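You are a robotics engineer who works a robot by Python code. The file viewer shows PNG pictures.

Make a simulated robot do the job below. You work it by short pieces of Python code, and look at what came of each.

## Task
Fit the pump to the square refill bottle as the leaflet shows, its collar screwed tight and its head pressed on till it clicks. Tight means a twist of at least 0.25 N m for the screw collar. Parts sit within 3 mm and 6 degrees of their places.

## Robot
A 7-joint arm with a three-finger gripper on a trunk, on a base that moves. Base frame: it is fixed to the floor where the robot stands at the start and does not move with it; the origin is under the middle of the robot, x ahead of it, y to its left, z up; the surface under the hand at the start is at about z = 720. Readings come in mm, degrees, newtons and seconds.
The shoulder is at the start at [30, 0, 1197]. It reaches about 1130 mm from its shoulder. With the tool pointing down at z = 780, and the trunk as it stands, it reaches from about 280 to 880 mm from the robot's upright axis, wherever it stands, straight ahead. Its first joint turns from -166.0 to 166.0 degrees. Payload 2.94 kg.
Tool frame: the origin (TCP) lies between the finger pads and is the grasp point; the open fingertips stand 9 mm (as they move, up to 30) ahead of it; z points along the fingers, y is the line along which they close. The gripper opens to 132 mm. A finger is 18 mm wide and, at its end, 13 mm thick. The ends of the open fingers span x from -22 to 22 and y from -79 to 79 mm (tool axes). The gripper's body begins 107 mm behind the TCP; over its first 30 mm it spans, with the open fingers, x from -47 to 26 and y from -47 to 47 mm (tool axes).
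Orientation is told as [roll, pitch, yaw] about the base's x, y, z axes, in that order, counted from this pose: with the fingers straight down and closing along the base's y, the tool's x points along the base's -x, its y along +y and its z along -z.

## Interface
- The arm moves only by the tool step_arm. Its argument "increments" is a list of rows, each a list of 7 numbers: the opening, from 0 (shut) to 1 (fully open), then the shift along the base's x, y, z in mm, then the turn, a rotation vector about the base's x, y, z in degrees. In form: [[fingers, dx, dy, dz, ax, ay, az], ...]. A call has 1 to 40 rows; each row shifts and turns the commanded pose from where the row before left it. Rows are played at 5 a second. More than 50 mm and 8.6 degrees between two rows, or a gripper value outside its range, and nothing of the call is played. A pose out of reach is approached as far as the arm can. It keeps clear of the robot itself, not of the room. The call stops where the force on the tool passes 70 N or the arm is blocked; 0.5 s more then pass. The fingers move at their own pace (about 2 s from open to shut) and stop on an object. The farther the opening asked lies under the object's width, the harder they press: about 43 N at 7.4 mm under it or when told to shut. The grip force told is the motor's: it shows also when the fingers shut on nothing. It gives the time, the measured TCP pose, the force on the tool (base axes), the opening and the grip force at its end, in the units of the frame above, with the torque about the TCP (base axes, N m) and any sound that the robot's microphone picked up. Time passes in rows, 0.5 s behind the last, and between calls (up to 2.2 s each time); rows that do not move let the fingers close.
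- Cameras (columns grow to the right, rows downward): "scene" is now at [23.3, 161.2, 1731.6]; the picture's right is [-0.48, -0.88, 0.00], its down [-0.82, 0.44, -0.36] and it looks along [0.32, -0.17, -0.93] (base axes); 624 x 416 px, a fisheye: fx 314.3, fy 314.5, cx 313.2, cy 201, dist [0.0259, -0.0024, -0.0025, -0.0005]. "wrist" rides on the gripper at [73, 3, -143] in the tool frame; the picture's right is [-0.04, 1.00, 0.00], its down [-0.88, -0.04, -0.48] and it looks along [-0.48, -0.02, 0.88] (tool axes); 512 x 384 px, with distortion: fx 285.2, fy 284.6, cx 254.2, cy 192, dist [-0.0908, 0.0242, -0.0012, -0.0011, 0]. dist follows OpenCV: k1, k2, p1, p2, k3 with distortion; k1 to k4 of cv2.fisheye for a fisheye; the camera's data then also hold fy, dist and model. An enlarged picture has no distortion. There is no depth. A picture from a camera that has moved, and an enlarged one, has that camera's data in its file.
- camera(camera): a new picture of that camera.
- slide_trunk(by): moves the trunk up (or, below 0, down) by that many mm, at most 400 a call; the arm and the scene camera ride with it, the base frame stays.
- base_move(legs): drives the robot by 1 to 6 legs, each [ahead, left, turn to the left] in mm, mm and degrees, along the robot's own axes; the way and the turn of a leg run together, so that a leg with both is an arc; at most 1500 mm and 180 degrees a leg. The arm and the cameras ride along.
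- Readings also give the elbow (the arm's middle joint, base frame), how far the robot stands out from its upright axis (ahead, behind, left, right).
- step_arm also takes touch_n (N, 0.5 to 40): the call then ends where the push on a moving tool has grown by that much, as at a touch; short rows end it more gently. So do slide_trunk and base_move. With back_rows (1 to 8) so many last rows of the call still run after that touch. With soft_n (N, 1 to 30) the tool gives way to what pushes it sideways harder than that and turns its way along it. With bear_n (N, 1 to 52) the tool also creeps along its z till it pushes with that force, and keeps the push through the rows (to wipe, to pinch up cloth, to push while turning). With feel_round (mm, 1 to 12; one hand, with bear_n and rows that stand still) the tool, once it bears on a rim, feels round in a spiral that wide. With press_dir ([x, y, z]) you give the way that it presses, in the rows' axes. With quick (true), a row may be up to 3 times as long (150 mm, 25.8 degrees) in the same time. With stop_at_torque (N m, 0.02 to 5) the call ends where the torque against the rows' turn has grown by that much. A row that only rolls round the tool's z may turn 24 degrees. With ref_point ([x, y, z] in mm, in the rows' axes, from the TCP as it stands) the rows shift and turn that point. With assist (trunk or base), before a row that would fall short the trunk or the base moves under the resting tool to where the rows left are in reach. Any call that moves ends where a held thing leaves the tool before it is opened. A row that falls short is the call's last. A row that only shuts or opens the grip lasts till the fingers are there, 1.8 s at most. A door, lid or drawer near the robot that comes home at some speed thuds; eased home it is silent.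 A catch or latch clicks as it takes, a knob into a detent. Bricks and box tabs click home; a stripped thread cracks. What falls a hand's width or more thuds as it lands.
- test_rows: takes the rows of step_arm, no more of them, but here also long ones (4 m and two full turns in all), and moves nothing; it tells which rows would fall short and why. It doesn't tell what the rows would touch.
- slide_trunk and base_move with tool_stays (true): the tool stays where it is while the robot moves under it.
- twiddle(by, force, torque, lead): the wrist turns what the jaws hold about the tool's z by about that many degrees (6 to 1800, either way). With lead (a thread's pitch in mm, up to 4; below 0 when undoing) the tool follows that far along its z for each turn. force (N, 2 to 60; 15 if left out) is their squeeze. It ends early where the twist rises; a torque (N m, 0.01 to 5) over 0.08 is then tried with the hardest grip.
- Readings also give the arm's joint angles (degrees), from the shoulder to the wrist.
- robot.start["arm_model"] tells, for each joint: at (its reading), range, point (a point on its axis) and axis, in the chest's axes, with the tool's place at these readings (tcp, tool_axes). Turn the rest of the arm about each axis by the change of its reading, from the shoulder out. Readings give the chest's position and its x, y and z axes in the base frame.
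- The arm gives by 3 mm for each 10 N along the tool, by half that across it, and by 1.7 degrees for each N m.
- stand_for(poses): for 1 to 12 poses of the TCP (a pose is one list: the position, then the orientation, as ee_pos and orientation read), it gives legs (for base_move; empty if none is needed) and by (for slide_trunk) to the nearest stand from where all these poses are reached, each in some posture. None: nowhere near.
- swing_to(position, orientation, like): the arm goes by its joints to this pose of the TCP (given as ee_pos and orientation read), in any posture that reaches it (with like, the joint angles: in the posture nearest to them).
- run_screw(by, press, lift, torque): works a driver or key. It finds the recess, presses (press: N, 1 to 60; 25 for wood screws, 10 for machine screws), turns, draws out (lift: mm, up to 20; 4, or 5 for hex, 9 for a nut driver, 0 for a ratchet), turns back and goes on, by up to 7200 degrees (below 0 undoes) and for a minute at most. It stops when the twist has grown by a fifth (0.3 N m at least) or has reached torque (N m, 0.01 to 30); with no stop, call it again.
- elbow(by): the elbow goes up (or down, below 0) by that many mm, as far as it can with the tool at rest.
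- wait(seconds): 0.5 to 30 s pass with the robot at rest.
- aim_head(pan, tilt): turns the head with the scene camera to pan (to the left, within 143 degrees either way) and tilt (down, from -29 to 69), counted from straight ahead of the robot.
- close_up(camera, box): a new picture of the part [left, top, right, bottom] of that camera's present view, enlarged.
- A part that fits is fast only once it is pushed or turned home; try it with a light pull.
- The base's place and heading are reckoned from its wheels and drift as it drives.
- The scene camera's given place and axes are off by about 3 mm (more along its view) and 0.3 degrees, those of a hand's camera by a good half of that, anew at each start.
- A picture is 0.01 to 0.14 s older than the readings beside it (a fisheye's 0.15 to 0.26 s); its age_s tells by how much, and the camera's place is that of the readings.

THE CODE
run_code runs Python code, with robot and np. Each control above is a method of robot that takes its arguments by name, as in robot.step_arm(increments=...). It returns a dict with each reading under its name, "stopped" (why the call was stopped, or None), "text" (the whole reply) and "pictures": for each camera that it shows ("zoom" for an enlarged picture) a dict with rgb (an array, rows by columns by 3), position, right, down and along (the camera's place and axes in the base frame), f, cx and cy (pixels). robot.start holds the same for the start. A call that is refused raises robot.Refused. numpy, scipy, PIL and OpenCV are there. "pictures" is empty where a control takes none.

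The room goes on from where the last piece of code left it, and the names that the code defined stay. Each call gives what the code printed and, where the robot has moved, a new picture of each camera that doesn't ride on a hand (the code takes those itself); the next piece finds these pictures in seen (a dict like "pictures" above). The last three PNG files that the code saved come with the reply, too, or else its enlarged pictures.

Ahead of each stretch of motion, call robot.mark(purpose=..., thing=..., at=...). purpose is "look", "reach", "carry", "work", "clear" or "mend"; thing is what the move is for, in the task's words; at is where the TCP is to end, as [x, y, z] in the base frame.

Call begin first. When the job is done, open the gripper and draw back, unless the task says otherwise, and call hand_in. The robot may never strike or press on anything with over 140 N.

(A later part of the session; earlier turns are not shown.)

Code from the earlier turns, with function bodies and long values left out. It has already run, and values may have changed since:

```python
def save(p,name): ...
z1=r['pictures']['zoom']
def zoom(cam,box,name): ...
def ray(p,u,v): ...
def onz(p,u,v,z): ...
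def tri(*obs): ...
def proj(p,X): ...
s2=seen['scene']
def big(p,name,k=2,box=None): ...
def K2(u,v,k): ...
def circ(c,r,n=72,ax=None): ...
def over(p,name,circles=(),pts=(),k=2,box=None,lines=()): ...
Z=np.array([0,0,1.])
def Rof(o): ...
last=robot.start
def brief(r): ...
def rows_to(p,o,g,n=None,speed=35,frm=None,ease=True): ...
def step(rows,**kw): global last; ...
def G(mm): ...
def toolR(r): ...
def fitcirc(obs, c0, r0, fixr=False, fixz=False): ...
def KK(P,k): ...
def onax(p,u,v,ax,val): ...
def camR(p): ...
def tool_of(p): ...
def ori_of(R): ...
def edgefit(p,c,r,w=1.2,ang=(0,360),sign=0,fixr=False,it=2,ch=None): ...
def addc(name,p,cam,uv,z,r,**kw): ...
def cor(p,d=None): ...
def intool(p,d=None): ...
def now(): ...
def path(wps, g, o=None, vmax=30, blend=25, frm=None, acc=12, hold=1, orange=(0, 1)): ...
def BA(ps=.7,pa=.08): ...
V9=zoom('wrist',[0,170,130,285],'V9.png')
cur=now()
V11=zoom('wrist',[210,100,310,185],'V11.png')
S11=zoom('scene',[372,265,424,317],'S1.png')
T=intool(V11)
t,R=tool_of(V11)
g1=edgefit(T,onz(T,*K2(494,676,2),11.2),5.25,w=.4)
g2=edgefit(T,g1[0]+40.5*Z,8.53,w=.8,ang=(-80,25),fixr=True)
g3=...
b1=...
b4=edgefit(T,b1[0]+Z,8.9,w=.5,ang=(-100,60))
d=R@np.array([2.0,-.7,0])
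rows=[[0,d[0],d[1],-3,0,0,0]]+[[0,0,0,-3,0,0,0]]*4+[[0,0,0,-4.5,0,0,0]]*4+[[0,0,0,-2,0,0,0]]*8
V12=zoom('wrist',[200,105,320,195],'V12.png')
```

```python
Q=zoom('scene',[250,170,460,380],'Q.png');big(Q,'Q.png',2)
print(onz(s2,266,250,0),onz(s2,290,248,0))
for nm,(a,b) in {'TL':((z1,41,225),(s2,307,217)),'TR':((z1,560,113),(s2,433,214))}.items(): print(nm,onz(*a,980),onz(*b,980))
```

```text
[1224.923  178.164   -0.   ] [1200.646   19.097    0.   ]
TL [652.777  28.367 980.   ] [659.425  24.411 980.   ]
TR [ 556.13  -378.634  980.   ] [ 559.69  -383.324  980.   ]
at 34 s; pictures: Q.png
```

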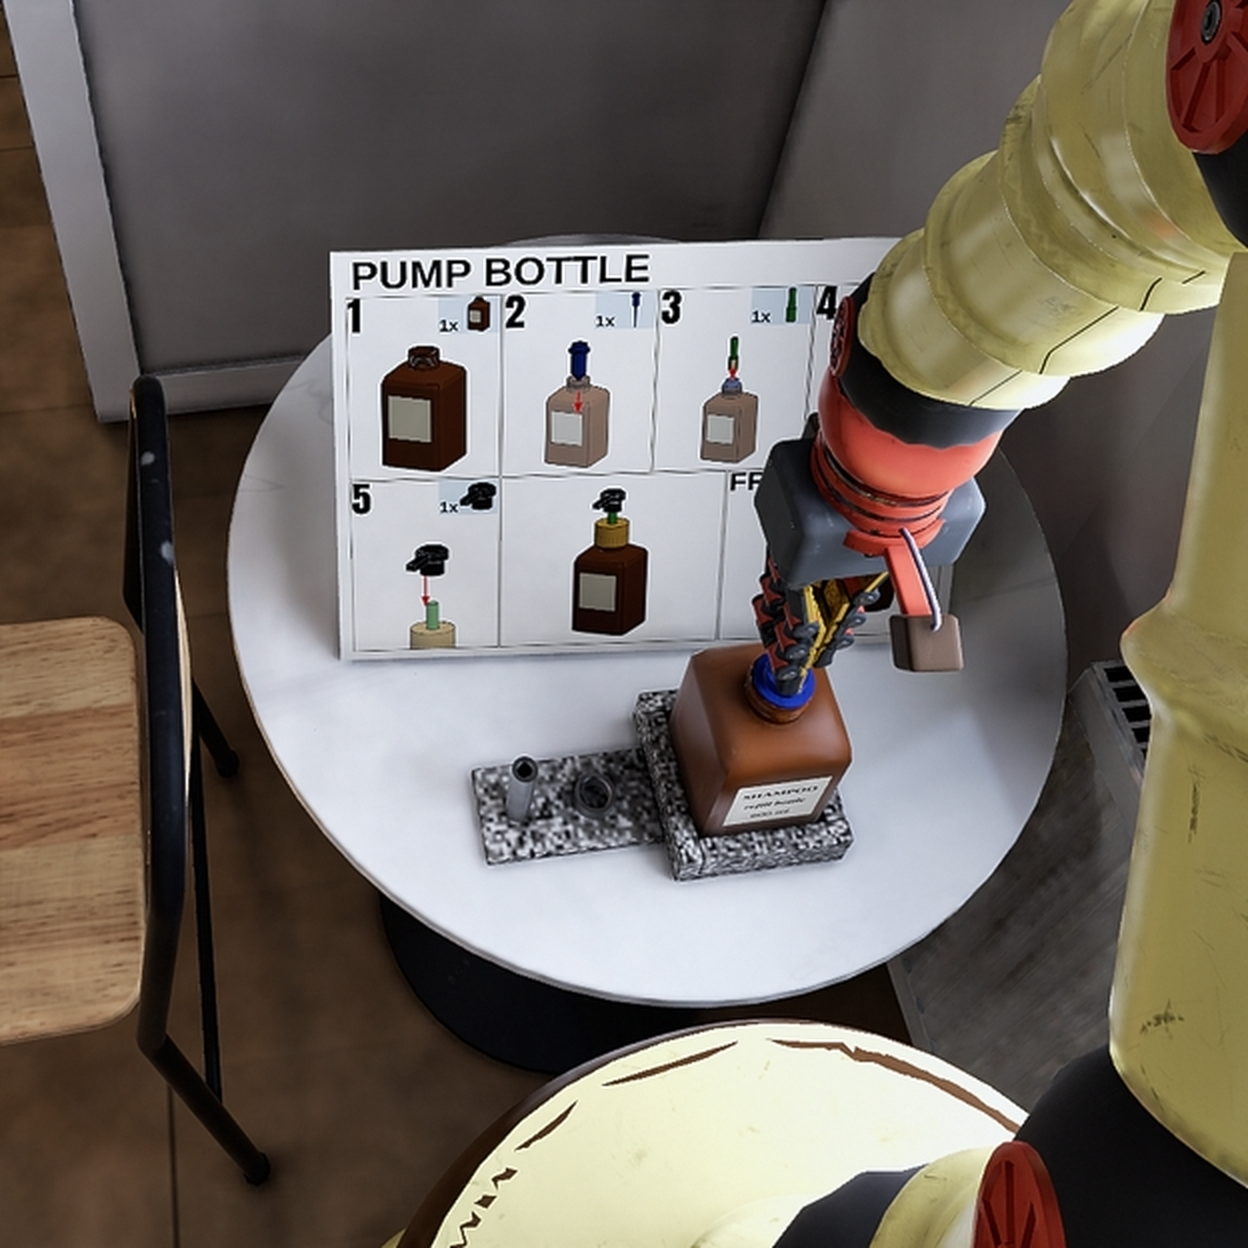

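```python
cur=now()
r1_=path([[cur[0][0],cur[0][1],1062],[720,-195,1062]],G(70),o=[0,15,-12],frm=cur,vmax=42,acc=10,blend=80,orange=(.25,1))
print(robot.test_rows(increments=r1_)['text'])
robot.mark(purpose='clear',thing='pump stem',at=[361,-169,1000])
r=step([[G(24),0,0,0,0,0,0]])
robot.mark(purpose='look',thing='screw collar and pump head',at=[720,-195,1062])
r=step(r1_)
wb=robot.camera(camera='wrist')['pictures']['wrist'];big(wb,'w.png',2)
```

```text
every row is in reach
{'clock': 34.3, 'stopped': None, 'ee_pos': [360.4, -169.3, 939.7], 'orientation': [0.0, 0.0, -8.0], 'force': [1.1, -0.8, 0.1], 'moment': [0.0, 0.02, 0.0], 'grip_width': 23.4, 'gripper_force': 0.5, 'joint angles': [27.2, -1.3, 39.3, 118.6, -0.1, 23.3, -19.1]}
  > mean force: [0.07, -0.41, 0.82]
  > joints allow a turn about the tool's z of: [190.0, -150.0]
{'clock': 37.9, 'stopped': None, 'ee_pos': [716.7, -195.2, 1062.5], 'orientation': [0.1, 14.7, -12.0], 'force': [0.4, 0.9, 0.0], 'moment': [0.0, 0.01, -0.03], 'grip_width': 70.1, 'gripper_force': 0.1, 'joint angles': [15.7, 46.9, 10.1, 54.0, -0.8, 83.3, -3.5]}
  > joints allow a turn about the tool's z of: [170.0, -170.0]
at 38 s; pictures: scene, w.png
```

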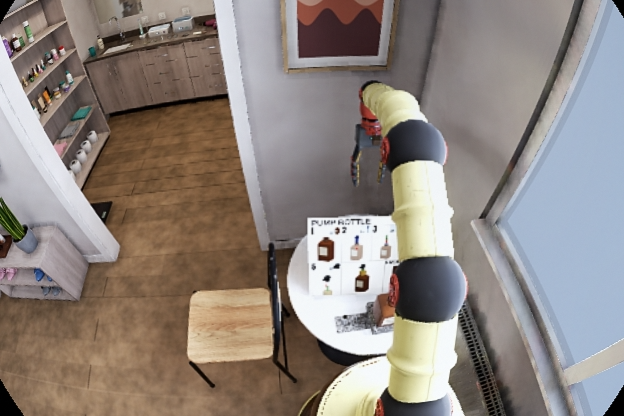

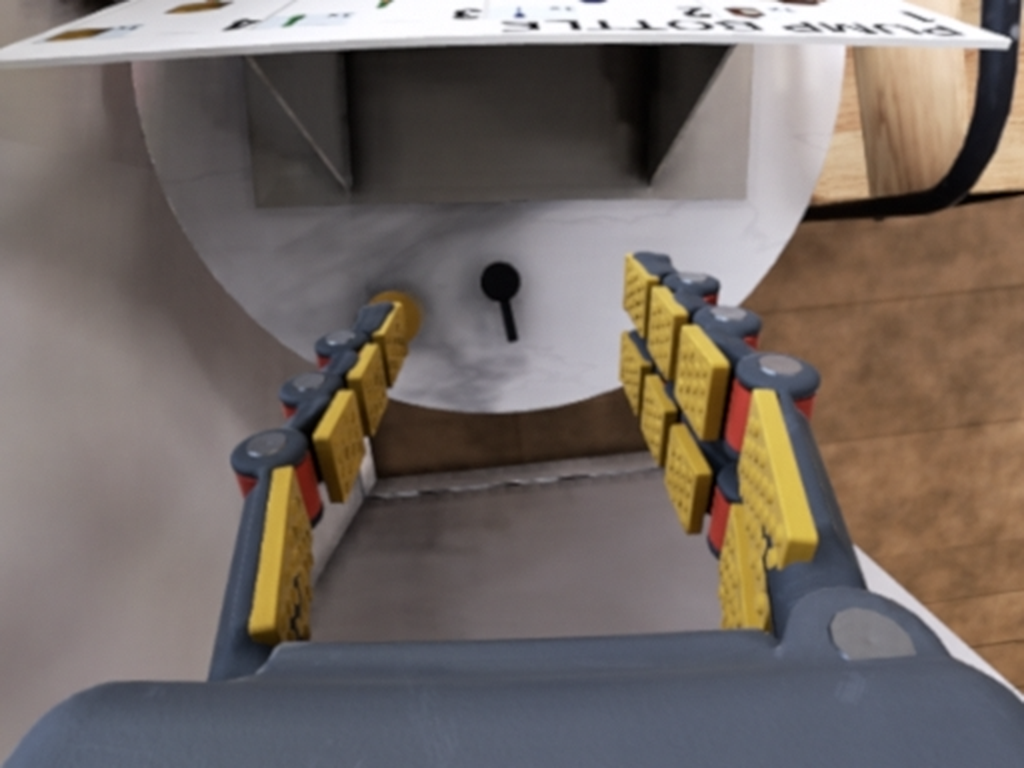

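```python
B1=zoom('wrist',[175,115,275,190],'B1.png');big(B1,'B1.png')
B2=zoom('wrist',[220,122,284,178],'B2.png')
def bright(p,gam=.5):
    q=dict(p); q['rgb']=(255*(np.asarray(p['rgb'])/255.)**gam).astype(np.uint8); return q
big(bright(B2),'B2.png')
c=cor(wb)
print('head',onz(c,250,141,740),onz(c,256,170,740))
print('collar',onz(c,197,158,750))
print('leaf TL',tri((c,503,21),(s2,307,217)),onz(c,503,23,978),onz(c,250,22,978),onz(c,2,33,978))
print('base',onz(c,128,103,722),onz(c,373,99,722))
print(last['text'])
```

```text
head [ 713.457 -205.93   740.   ] [ 763.217 -208.476  740.   ]
collar [ 717.7   -297.467  750.   ]
leaf TL (array([656.997,  24.078, 981.511]), [1.21, 1.21]) [657.28   25.914 978.   ] [ 610.487 -173.252  978.   ] [ 561.477 -371.19   978.   ]
base [ 598.545 -391.85   722.   ] [696.914  13.354 722.   ]
clock: 37.9
ee_pos: [716.7, -195.2, 1062.5]
orientation: [0.1, 14.7, -12.0]
force: [0.4, 0.9, 0.0]
moment: [0.0, 0.01, -0.03]
grip_width: 70.1
gripper_force: 0.1
joint angles: [15.7, 46.9, 10.1, 54.0, -0.8, 83.3, -3.5]
elbow: [389.8, -101.3, 1435.5]
joints allow a turn about the tool's z of: [170.0, -170.0]
trunk travel left (down, up): [-261.0, 279.0]
robot x, y, heading: [-2.8, 2.1, 0.2]
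stands out: [840.0, 270.0, 273.0, 270.0]
chest position: [7.0, -1.6, 1196.8]
chest axes: [[1.0, 0.0, -0.0064], [0.0, 1.0, 0.0007], [0.0064, -0.0007, 1.0]]
head pan, tilt: [-15.1, 48.1]
at 38 s; pictures: B1.png, B2.png
```

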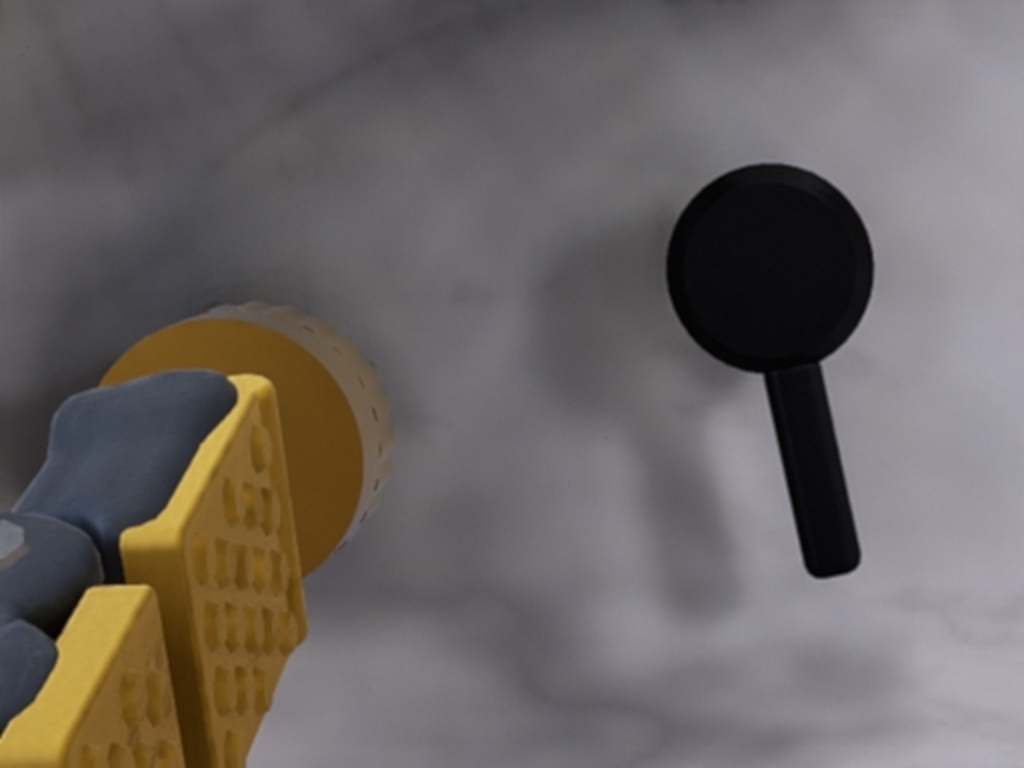

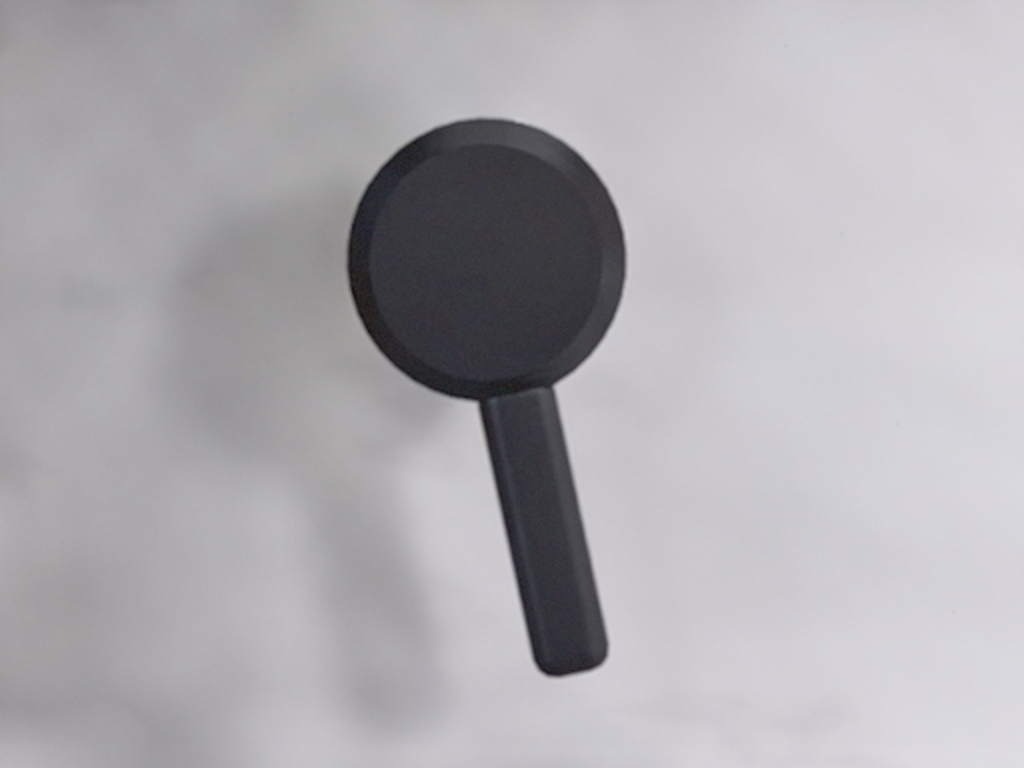

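```python
cB1=cor(B1)
for z in (750,755,760): print(edgefit(cB1,onz(cB1,*K2(222,457,2),z),21.5,w=1.5,ang=(40,200)))
print(edgefit(cor(B2),onz(cor(B2),*K2(487,258,2),742),16.5,w=1))
cur=now();print(cur)
rows=path([[724,-300,930],[720,-299,815]],G(60),o=[0,0,-12],frm=cur,vmax=30,acc=8,blend=60,orange=(0,.7))
print(robot.test_rows(increments=rows+[[G(60),0,0,-60,0,0,0]])['text'])
robot.mark(purpose='reach',thing='screw collar',at=[718,-299,759])
r=step(rows);print(r['elbow'],r['trunk travel left (down, up)'])
wc=robot.camera(camera='wrist')['pictures']['wrist'];big(wc,'w.png',2)
C1=zoom('wrist',[190,100,330,205],'C1.png');big(C1,'C1.png');print(now())
```

```text
(array([ 720.022, -299.818,  750.   ]), np.float64(23.069558916415758), 0.023349532000919382, 40)
(array([ 719.66 , -298.621,  755.   ]), np.float64(22.82195680682518), 0.03193077733849137, 40)
(array([ 719.294, -297.392,  760.   ]), np.float64(22.55209576679967), 0.034956231807148797, 40)
(array([ 713.154, -205.659,  742.   ]), np.float64(16.97402030871211), 0.029218062539010603, 86)
(array([ 717.687, -195.377, 1062.729]), array([  0.235,  14.586, -11.957]))
every row is in reach
{'clock': 41.8, 'stopped': None, 'ee_pos': [720.6, -299.8, 815.6], 'orientation': [-0.3, 0.3, -12.1], 'force': [0.2, -0.5, -0.2], 'moment': [0.01, 0.0, 0.01], 'grip_width': 59.9, 'gripper_force': 0.1, 'joint angles': [23.4, 55.8, 20.7, 55.5, -0.4, 47.9, -10.9]}
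  > joints allow a turn about the tool's z of: [180.0, -160.0]
[407.8, -163.9, 1336.1] [-261.0, 279.0]
(array([ 721.804, -298.695,  816.402]), array([ -0.255,   0.194, -12.182]))
at 42 s; pictures: scene, w.png, C1.png
```

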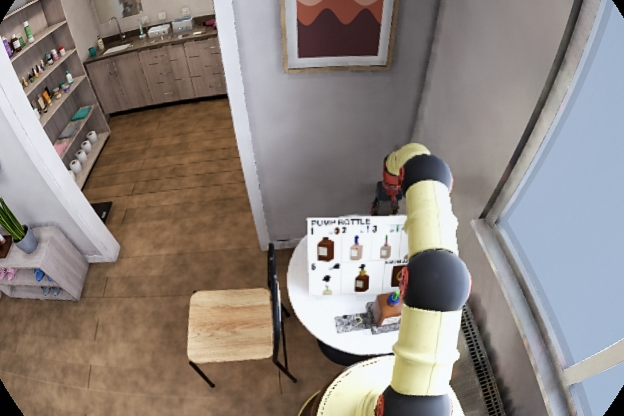

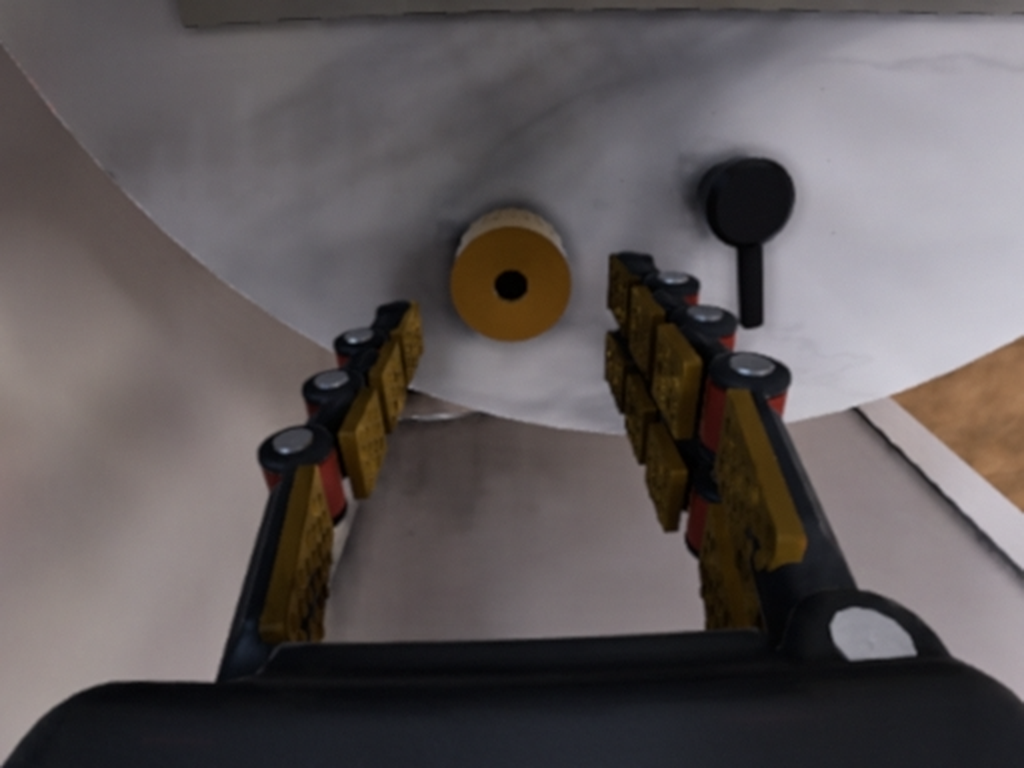

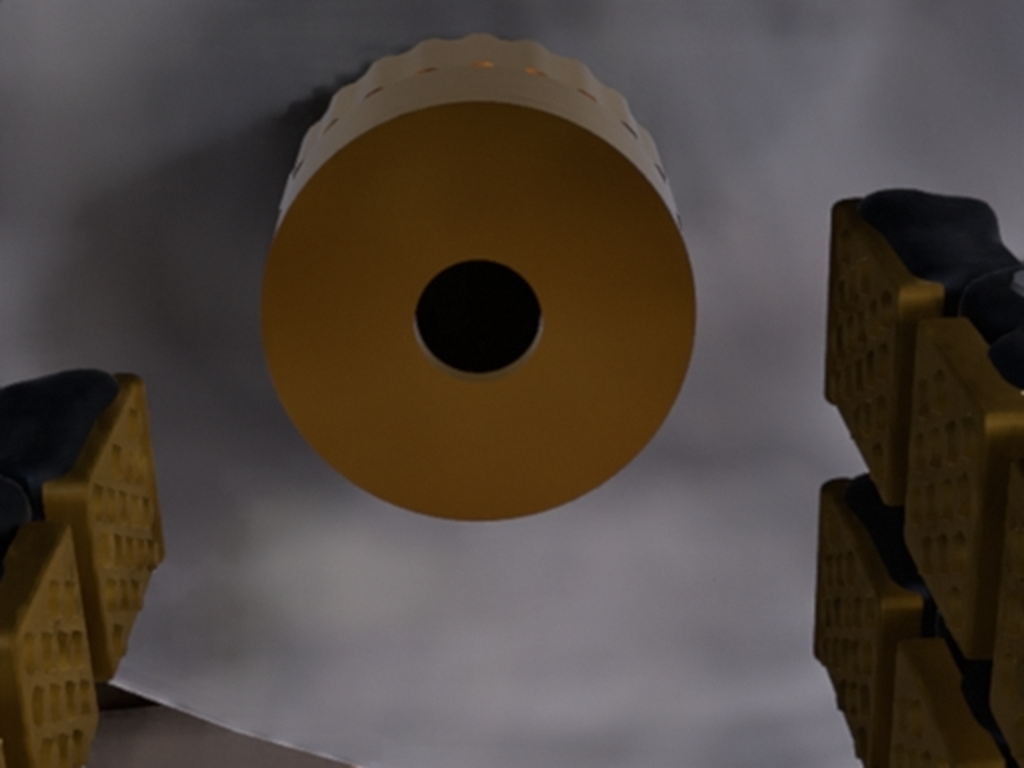

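```python
H1=zoom('wrist',[315,70,445,170],'H1.png');big(bright(H1,.45),'H1.png')
cC=cor(C1)
for z in (748,751,754,757): print(edgefit(cC,onz(cC,*K2(479,318,2),z),22.9,w=1.2),edgefit(cB1,onz(cB1,*K2(222,457,2),z),22.9,w=1.5,ang=(40,200))[:2])
print(edgefit(cC,onz(cC,*K2(479,318,2),753),6.7,w=.6,ang=(80,260)))
for z in (716,719,722): print(onz(cC,*K2(480,34,2),z), onz(cC,*K2(507,41,2),z))
print('rib top',onz(cC,*K2(482,68,2),738))
cH=cor(H1)
```

```text
(array([ 722.221, -299.838,  748.   ]), np.float64(23.313442862783162), 0.030282922488467534, 90) (array([ 720.16 , -300.274,  748.   ]), np.float64(23.146145731217157))
(array([ 721.247, -299.578,  751.   ]), np.float64(22.982765931975017), 0.029089746608251588, 90) (array([ 719.938, -299.543,  751.   ]), np.float64(22.990074659191134))
(array([ 720.273, -299.316,  754.   ]), np.float64(22.650998146575457), 0.025115288824766324, 90) (array([ 719.722, -298.828,  754.   ]), np.float64(22.849482535401652))
(array([ 719.303, -299.056,  757.   ]), np.float64(22.321729295789034), 0.026589591218524333, 90) (array([ 719.507, -298.107,  757.   ]), np.float64(22.69900700953342))
(array([ 720.505, -299.382,  753.   ]), np.float64(6.560985482186611), 0.028136073354175117, 45)
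[ 699.3  -293.64  716.  ] [ 700.854 -290.822  716.   ]
[ 698.738 -293.49   719.   ] [ 700.272 -290.707  719.   ]
[ 698.175 -293.34   722.   ] [ 699.691 -290.592  722.   ]
rib top [ 698.612 -293.22   738.   ]
at 42 s; pictures: H1.png
```

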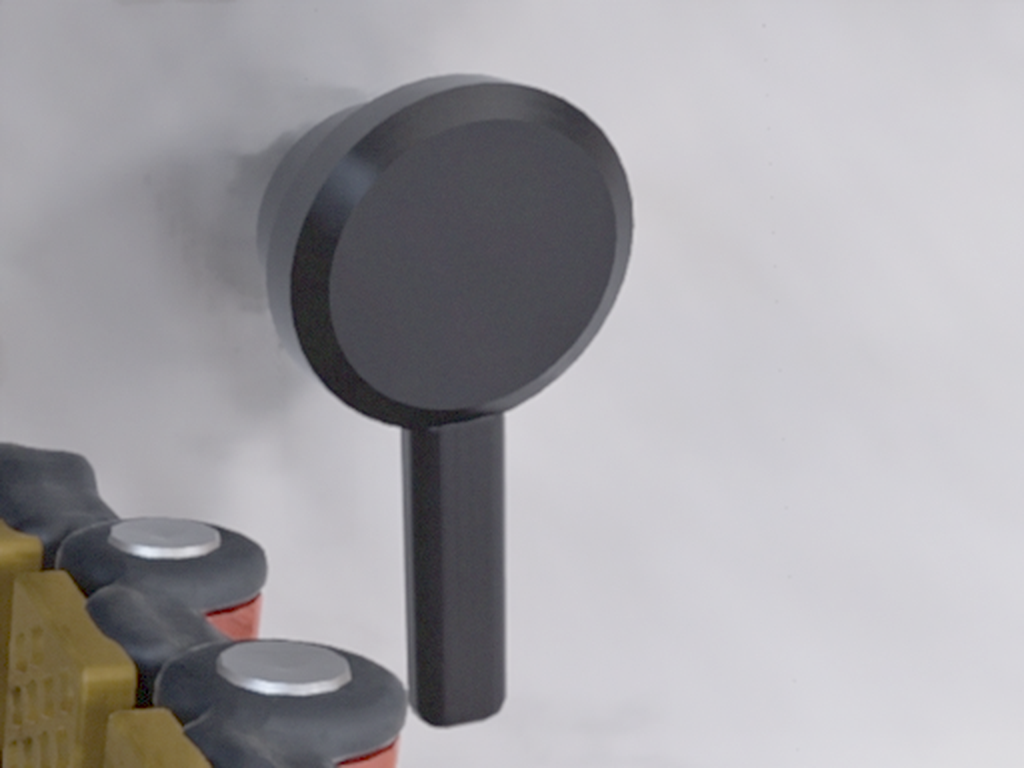

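```python
cur=now()
rows=path([[720.8,-299.6,757]],G(56),o=[0,0,-12],frm=cur,vmax=18,acc=7)
r=step(rows)
C2=zoom('wrist',[185,105,335,218],'C2.png');print(now())
T=intool(C2);t,R=tool_of(C2)
for z in (3,5,7):
    c0=R.T@(np.array([720.8,-299.4,752])-t);c0[2]=z
    e=edgefit(T,c0,22.9,w=2.5,it=4);print(e)
over(T,'C2.png',[e[:2]])
```

```text
{'clock': 43.5, 'stopped': None, 'ee_pos': [720.0, -301.0, 753.5], 'orientation': [-0.2, 0.2, -12.1], 'force': [0.3, -0.4, -0.6], 'moment': [0.0, -0.01, -0.02], 'grip_width': 55.9, 'gripper_force': 0.0, 'joint angles': [23.6, 61.8, 21.0, 52.1, -0.2, 44.9, -11.2]}
  > joints allow a turn about the tool's z of: [180.0, -160.0]
(array([ 720.87 , -301.801,  755.595]), array([ -0.102,   0.113, -12.212]))
(array([0.56 , 1.576, 3.   ]), np.float64(22.848072554979947), 0.03302943400125358, 89)
(array([-0.401,  1.573,  5.   ]), np.float64(23.161121387868114), 0.026921626959950373, 88)
(array([-1.364,  1.571,  7.   ]), np.float64(23.474346532502526), 0.026966509109866976, 88)
at 43 s; pictures: scene, C2.png
```

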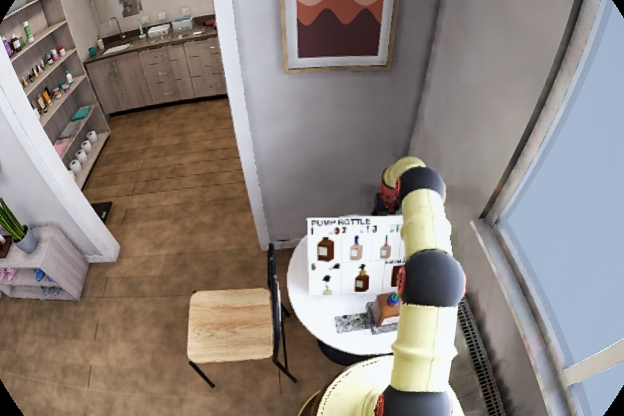

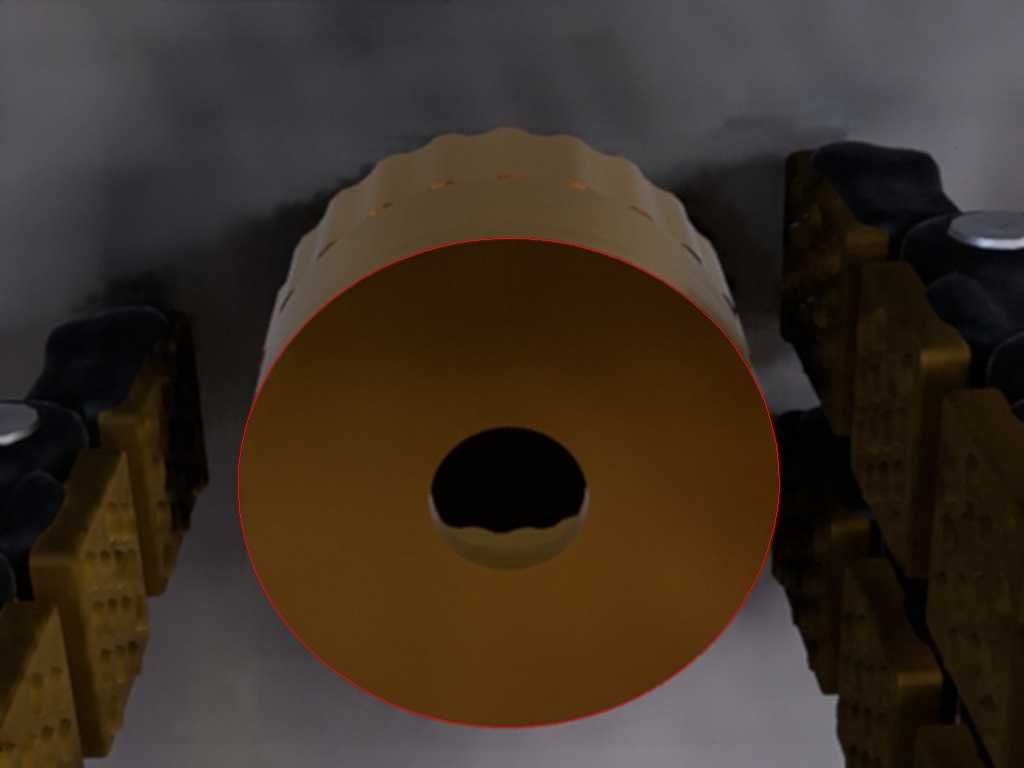

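```python
GC=G(34)
r=step([[GC,0,.8,0,0,0,0],[GC,0,0,0,0,0,0],[GC,0,0,0,0,0,0],[GC,0,0,0,0,0,0]])
C3=zoom('wrist',[185,105,335,218],'C3.png');print(now())
T=intool(C3)
e=edgefit(T,[.5,.5,3],22.9,w=2,it=4);print(e)
over(T,'C3.png',[e[:2]])
cur=now()
rows=path([[cur[0][0]+4,cur[0][1],1068],[361.3,-168.8,1068]],GC,o=[0,0,132],frm=cur,vmax=40,acc=9,blend=75,orange=(.04,1))
print(len(rows),robot.test_rows(increments=rows)['text'])
Pp=cur[0]+np.cumsum(np.array(rows)[:,1:4],0)
print(np.c_[(Pp[:,0]-610.5)*.972-(Pp[:,1]+173)*.235,Pp[:,2]-36-980].round(0).T)
```

```text
{'clock': 45.2, 'stopped': None, 'ee_pos': [720.2, -298.3, 753.3], 'orientation': [-0.1, 0.3, -12.2], 'force': [-0.4, 0.6, 0.2], 'moment': [0.0, 0.0, 0.04], 'grip_width': 44.9, 'gripper_force': 41.2, 'joint angles': [23.5, 61.9, 20.9, 52.0, -0.2, 45.1, -11.1]}
  > mean force: [-0.05, 0.18, 0.15]
  > joints allow a turn about the tool's z of: [180.0, -160.0]
(array([ 721.114, -299.079,  754.874]), array([ -0.007,   0.125, -12.144]))
(array([0.851, 0.326, 3.   ]), np.float64(22.85937772337499), 0.0274415580524483, 87)
24 every row is in reach
[[ 137.  137.  138.  138.  138.  139.  139.  140.  140.  131.  105.   71.
    36.    0.  -35.  -70. -106. -141. -176. -205. -226. -238. -243. -243.]
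 [-256. -242. -220. -191. -155. -120.  -84.  -49.  -13.   21.   45.   52.
    52.   52.   52.   52.   52.   52.   52.   52.   52.   52.   52.   52.]]
at 45 s; pictures: scene, C3.png
```

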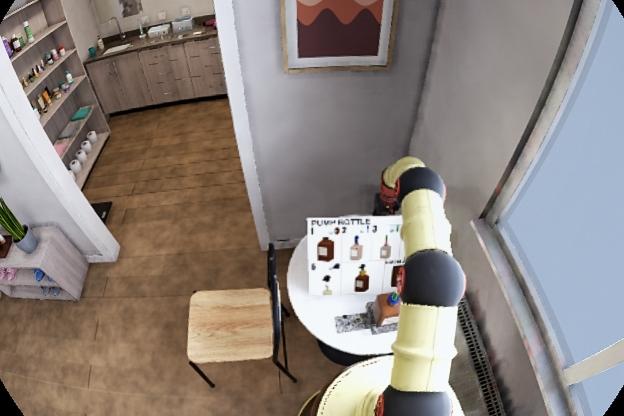

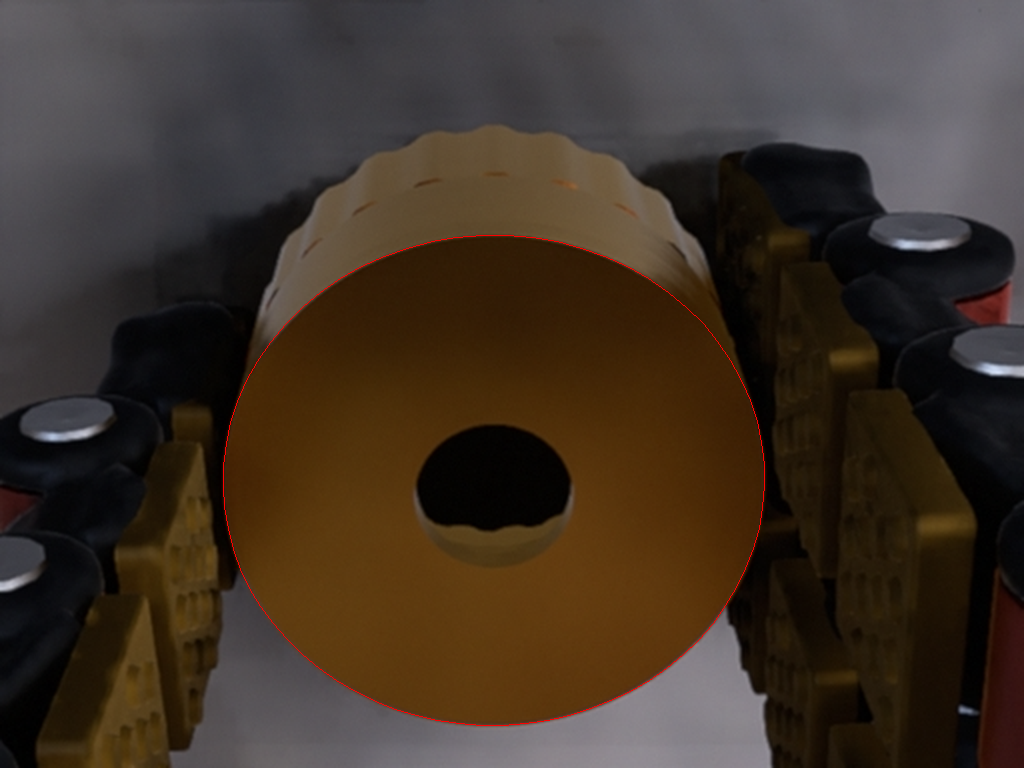

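```python
robot.mark(purpose='carry',thing='screw collar',at=[361.3,-168.8,908])
r=step(rows)
C4=zoom('wrist',[205,85,315,168],'C4.png');print(now());big(C4,'C4.png')
S4=zoom('scene',[372,265,424,317],'S1.png');big(S4,'S1.png',1.5)
wd=robot.camera(camera='wrist')['pictures']['wrist'];big(wd,'w.png',2)
```

```text
{'clock': 51.0, 'stopped': None, 'ee_pos': [360.4, -169.2, 1067.8], 'orientation': [-0.2, -0.5, 131.9], 'force': [-0.3, 0.0, -0.5], 'moment': [-0.01, -0.01, -0.01], 'grip_width': 44.9, 'gripper_force': 41.2, 'joint angles': [27.4, -12.8, 31.3, 119.1, 0.4, 42.6, -159.6]}
  > joints allow a turn about the tool's z of: [330.0, -10.0]
(array([ 360.005, -168.11 , 1067.793]), array([ -0.02 ,  -0.432, 131.88 ]))
at 51 s; pictures: scene, C4.png, S1.png, w.png
```

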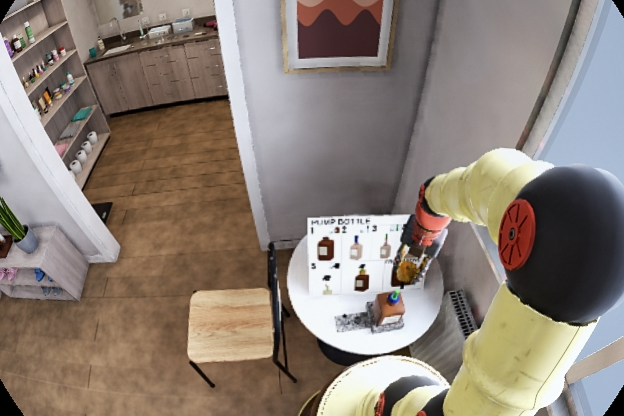

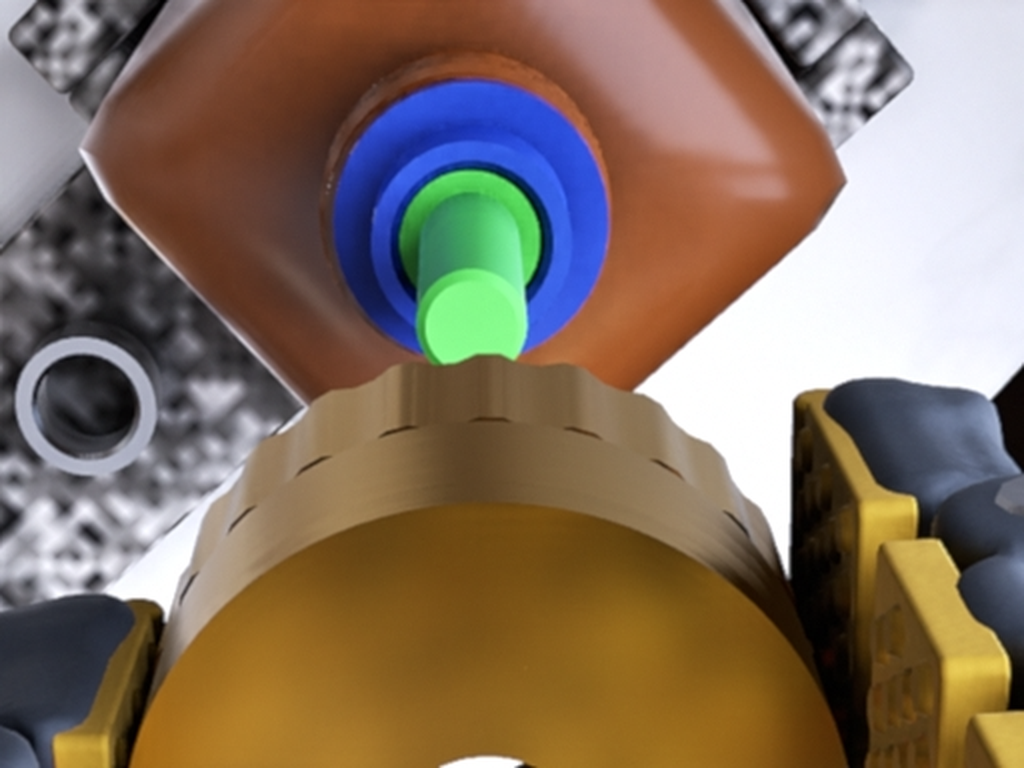

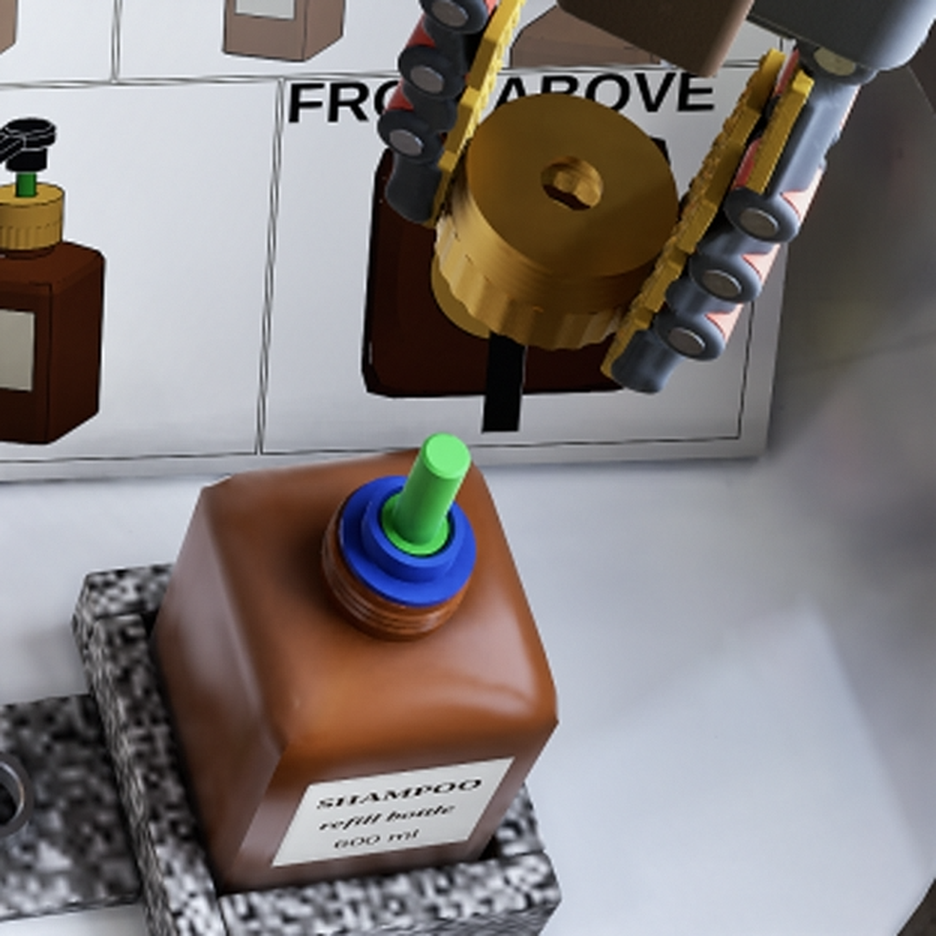

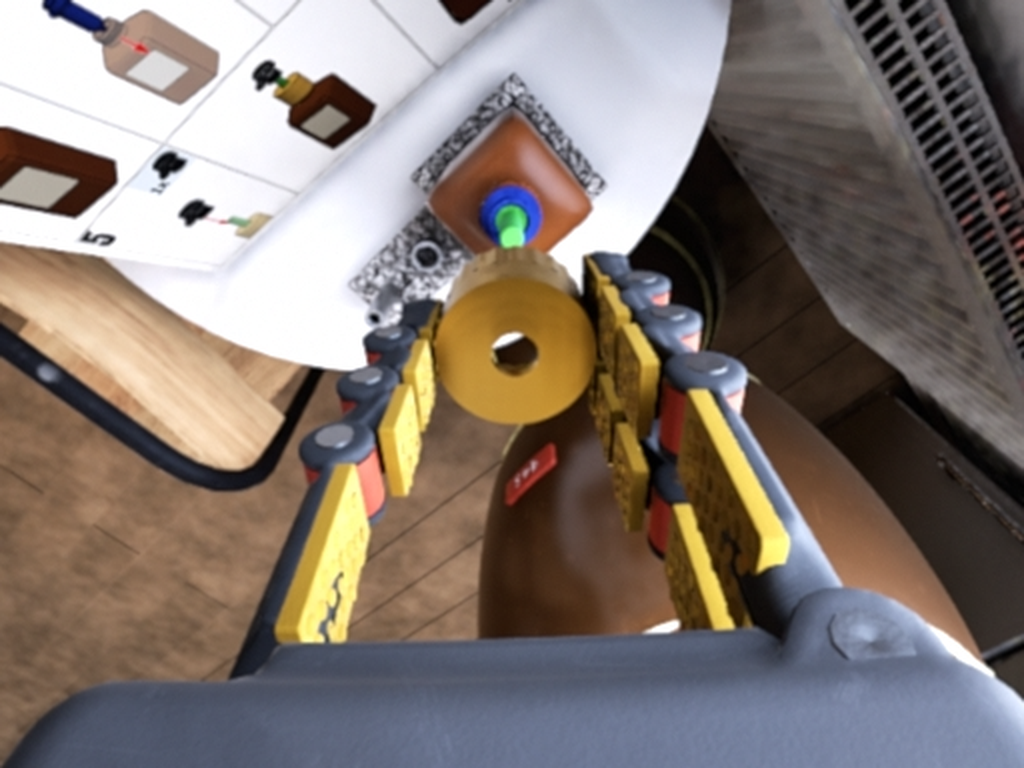

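```python
c4=cor(C4)
for z in (928,930): 
    e1=edgefit(c4,onz(c4,*K2(472,322,2),z),6,w=.5);print('stem',e1)
e2=edgefit(c4,onz(c4,*K2(471,240,2),892),12.2,w=.7);print('blue',e2)
e3=edgefit(c4,onz(c4,*K2(470,238,2),889),8.5,w=.6);print('piston',e3)
e4=edgefit(c4,onz(c4,*K2(470,222,2),882.7),17.25,w=.7);print('flange',e4)
over(c4,'C4.png',[e1[:2],e2[:2],e3[:2],e4[:2]])
t,R=tool_of(C4);print(t,R@np.array([.8,.33,0]))
C5=zoom('wrist',[185,105,335,218],'C5.png');T=intool(C5);print(edgefit(T,[.5,.5,3],22.9,w=2,it=4))
c11=cor(V11);print('blue earlier',edgefit(c11,onz(c11,*K2(474,288,2),892),12.2,w=.8,ang=(110,300)))
# thread pitch
c9=cor(V9)
for uv in [(505,178),(540,155),(565,133)]:
    o,d=ray(c9,*K2(*uv,2)); s=np.linspace(100,250,3000); X=o+s[:,None]*d; rr=np.linalg.norm(X[:,:2]-[361,-167.5],axis=1); i=np.argmax(rr<18.8); print(X[i])
```

```text
stem (array([ 359.358, -166.939,  928.   ]), np.float64(6.086767695136764), 0.049206761849659664, 78)
stem (array([ 359.69 , -167.333,  930.   ]), np.float64(6.045752669767148), 0.04372469550470548, 77)
blue (array([ 359.56 , -167.331,  892.   ]), np.float64(12.213989743585882), 0.048135835499736324, 74)
piston (array([ 359.42 , -166.897,  889.   ]), np.float64(8.631092245311013), 0.031102133432431067, 84)
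flange (array([ 359.676, -167.551,  882.7  ]), np.float64(17.226157615683004), 0.056697507092122734, 86)
[ 360.005 -168.11  1067.793] [ 0.288 -0.816 -0.006]
(array([0.85 , 0.342, 3.   ]), np.float64(22.913625111634367), 0.02639305126369962, 90)
blue earlier (array([ 360.229, -169.574,  892.   ]), np.float64(12.29018675258417), 0.02927432185975931, 45)
[ 347.609 -154.309  874.52 ]
[ 347.802 -154.131  871.036]
[ 347.734 -154.206  867.922]
at 51 s; pictures: C4.png, C5.png
```

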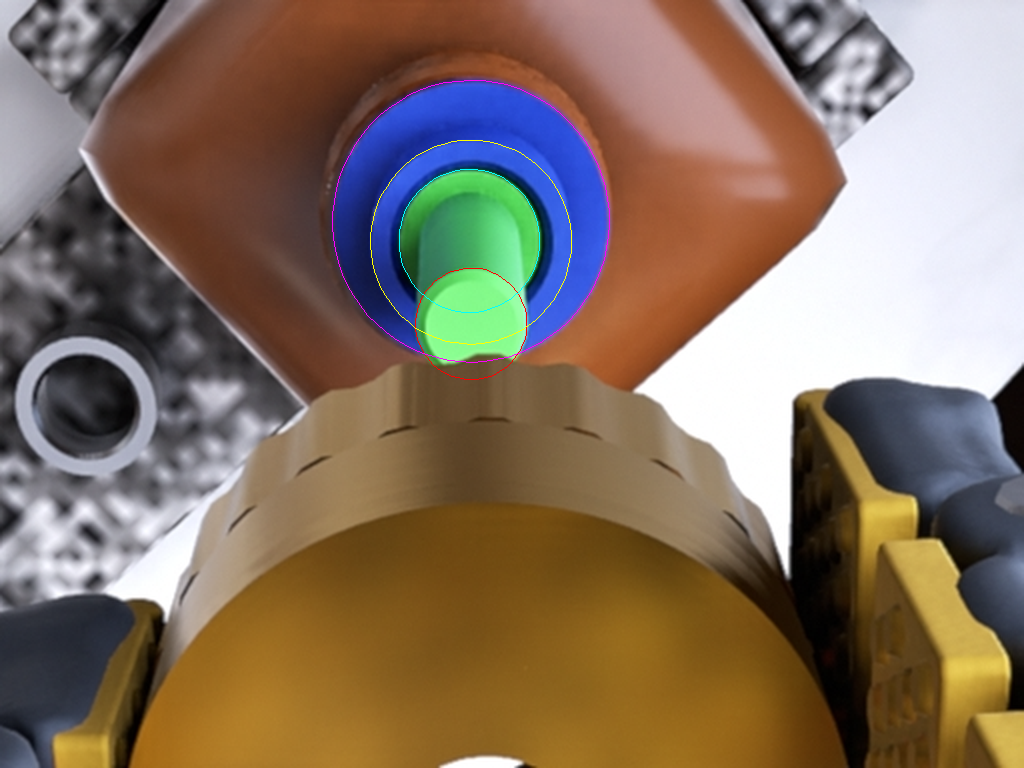

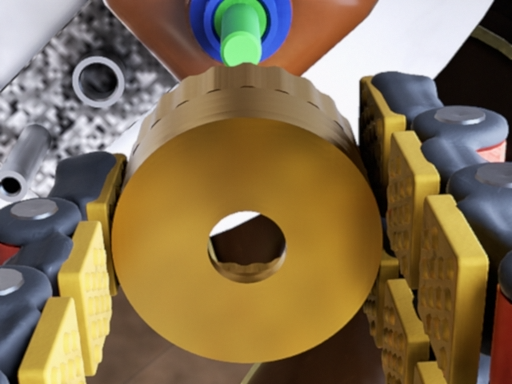

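```python
cur=now()
rows=path([[359.6,-167.0,948]],GC,o=[0,0,132],frm=cur,vmax=24,acc=7)
r=step(rows)
C6=zoom('wrist',[195,105,325,203],'C6.png');print(now())
T=intool(C6);t,R=tool_of(C6)
def tl(X): return R.T@(np.array(X)-t)
over(T,'C6.png',[(tl([360,-167.8,882.7]),17.25),(tl([360,-167.8,868]),18.9),(tl([360,-167.8,930]),5.2)])
print(tl([360,-167.8,882.7]))
S=zoom('scene',[372,265,424,317],'S1.png')
```

```text
{'clock': 53.0, 'stopped': None, 'ee_pos': [359.0, -168.5, 946.9], 'orientation': [0.1, 0.3, 132.6], 'force': [0.2, -0.4, 0.8], 'moment': [-0.01, 0.01, -0.02], 'grip_width': 44.9, 'gripper_force': 41.2, 'joint angles': [27.3, -4.0, 41.1, 117.9, -0.1, 24.5, -159.7]}
  > joints allow a turn about the tool's z of: [330.0, -10.0]
(array([ 358.231, -169.522,  947.793]), array([  0.012,   0.266, 132.572]))
[-0.374 -2.482 65.091]
at 53 s; pictures: scene, C6.png, S1.png
```

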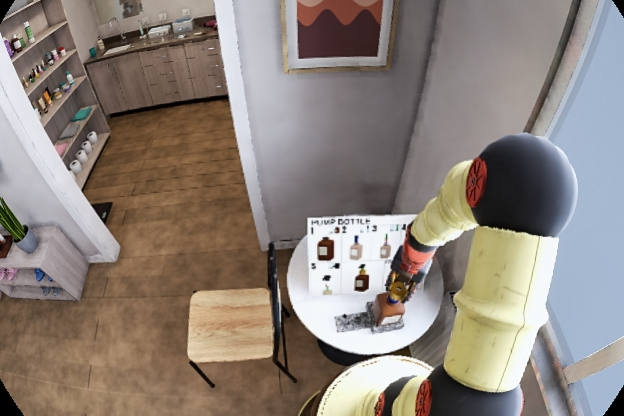

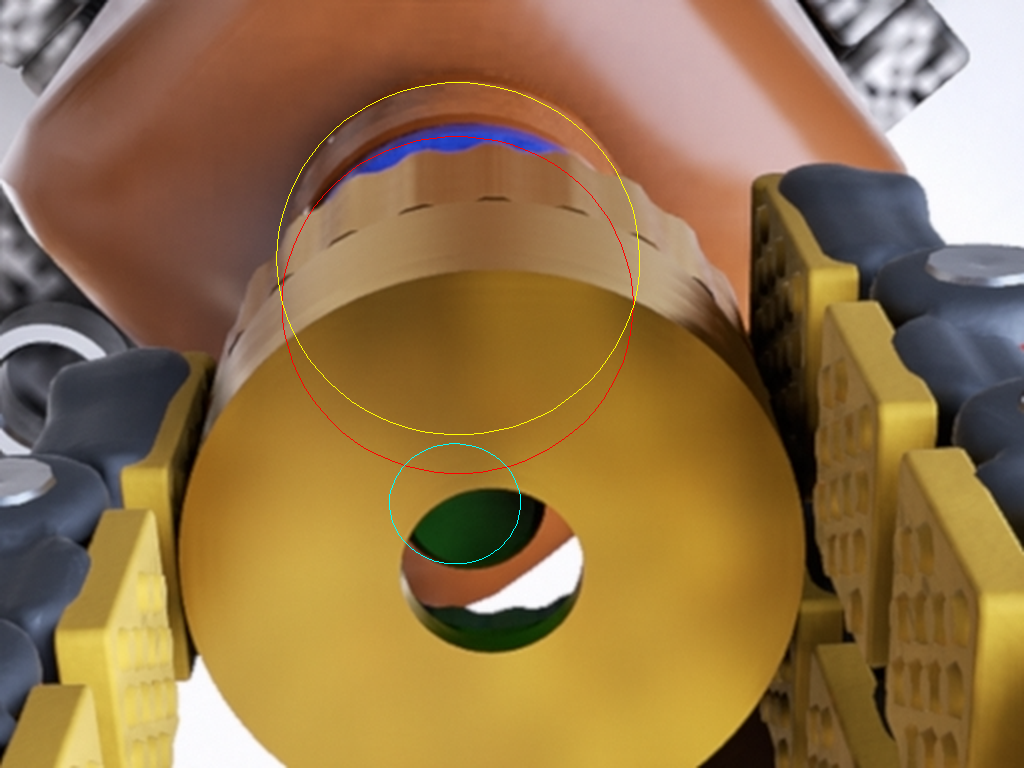

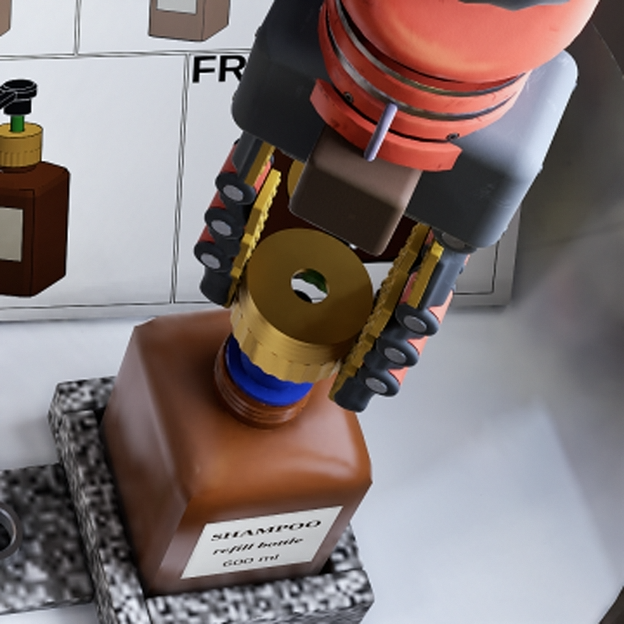

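```python
e=edgefit(T,onz(T,*K2(468,508,2),17.5),5.3,w=.8,ang=(140,235),fixr=True);print(e)
e2=edgefit(T,tl([360,-167.8,879])+[0,1,0],17.25,w=1.2,ang=(-40,25),fixr=True,sign=-1,ch=[-1,0,1]);print(e2)
off=(e[0]*.6+e2[0]*.4)[:2]-[.85,.34];print(off)
assert np.linalg.norm(off-[-1.2,-1.8])<1.2
d=R@np.array([off[0],off[1],0])*.85;print(d)
rows=[[GC,d[0],d[1],-2,0,0,0]]+[[GC,0,0,-2.5,0,0,0]]*4+[[GC,0,0,-4.5,0,0,0]]*4+[[GC,0,0,-2,0,0,0]]*9
r=step(rows,touch_n=4)
C7=zoom('wrist',[185,105,335,218],'C7.png');print(now());big(C7,'C7.png')
S=zoom('scene',[372,265,424,317],'S1.png')
```

```text
(array([-0.495, -1.345, 17.5  ]), 5.3, 0.025286542583596194, 24)
(array([-0.09 , -1.283, 68.791]), 17.25, 0.019198785024585163, 17)
[-1.183 -1.66 ]
[ 0.359  1.695 -0.005]
{'clock': 56.0, 'stopped': "stopped in row 13: the force on the tool changed by as much as was asked; the commanded pose now lies on the row's line, as far along as the tool got", 'ee_pos': [359.0, -167.5, 914.8], 'orientation': [0.0, 0.3, 132.6], 'force': [-0.7, -1.2, 0.7], 'moment': [0.04, 0.0, 0.07], 'grip_width': 44.9, 'gripper_force': 41.5, 'joint angles': [27.1, -0.7, 43.7, 116.3, 0.1, 20.2, -159.6]}
  > joints allow a turn about the tool's z of: [330.0, -10.0]
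  > stopped in row 13: the force on the tool changed by as much as was asked; the commanded pose now lies on the row's line, as far along as the tool got
(array([ 358.687, -166.674,  913.665]), array([ -0.011,   0.211, 132.564]))
at 56 s; pictures: scene, C7.png, S1.png
```

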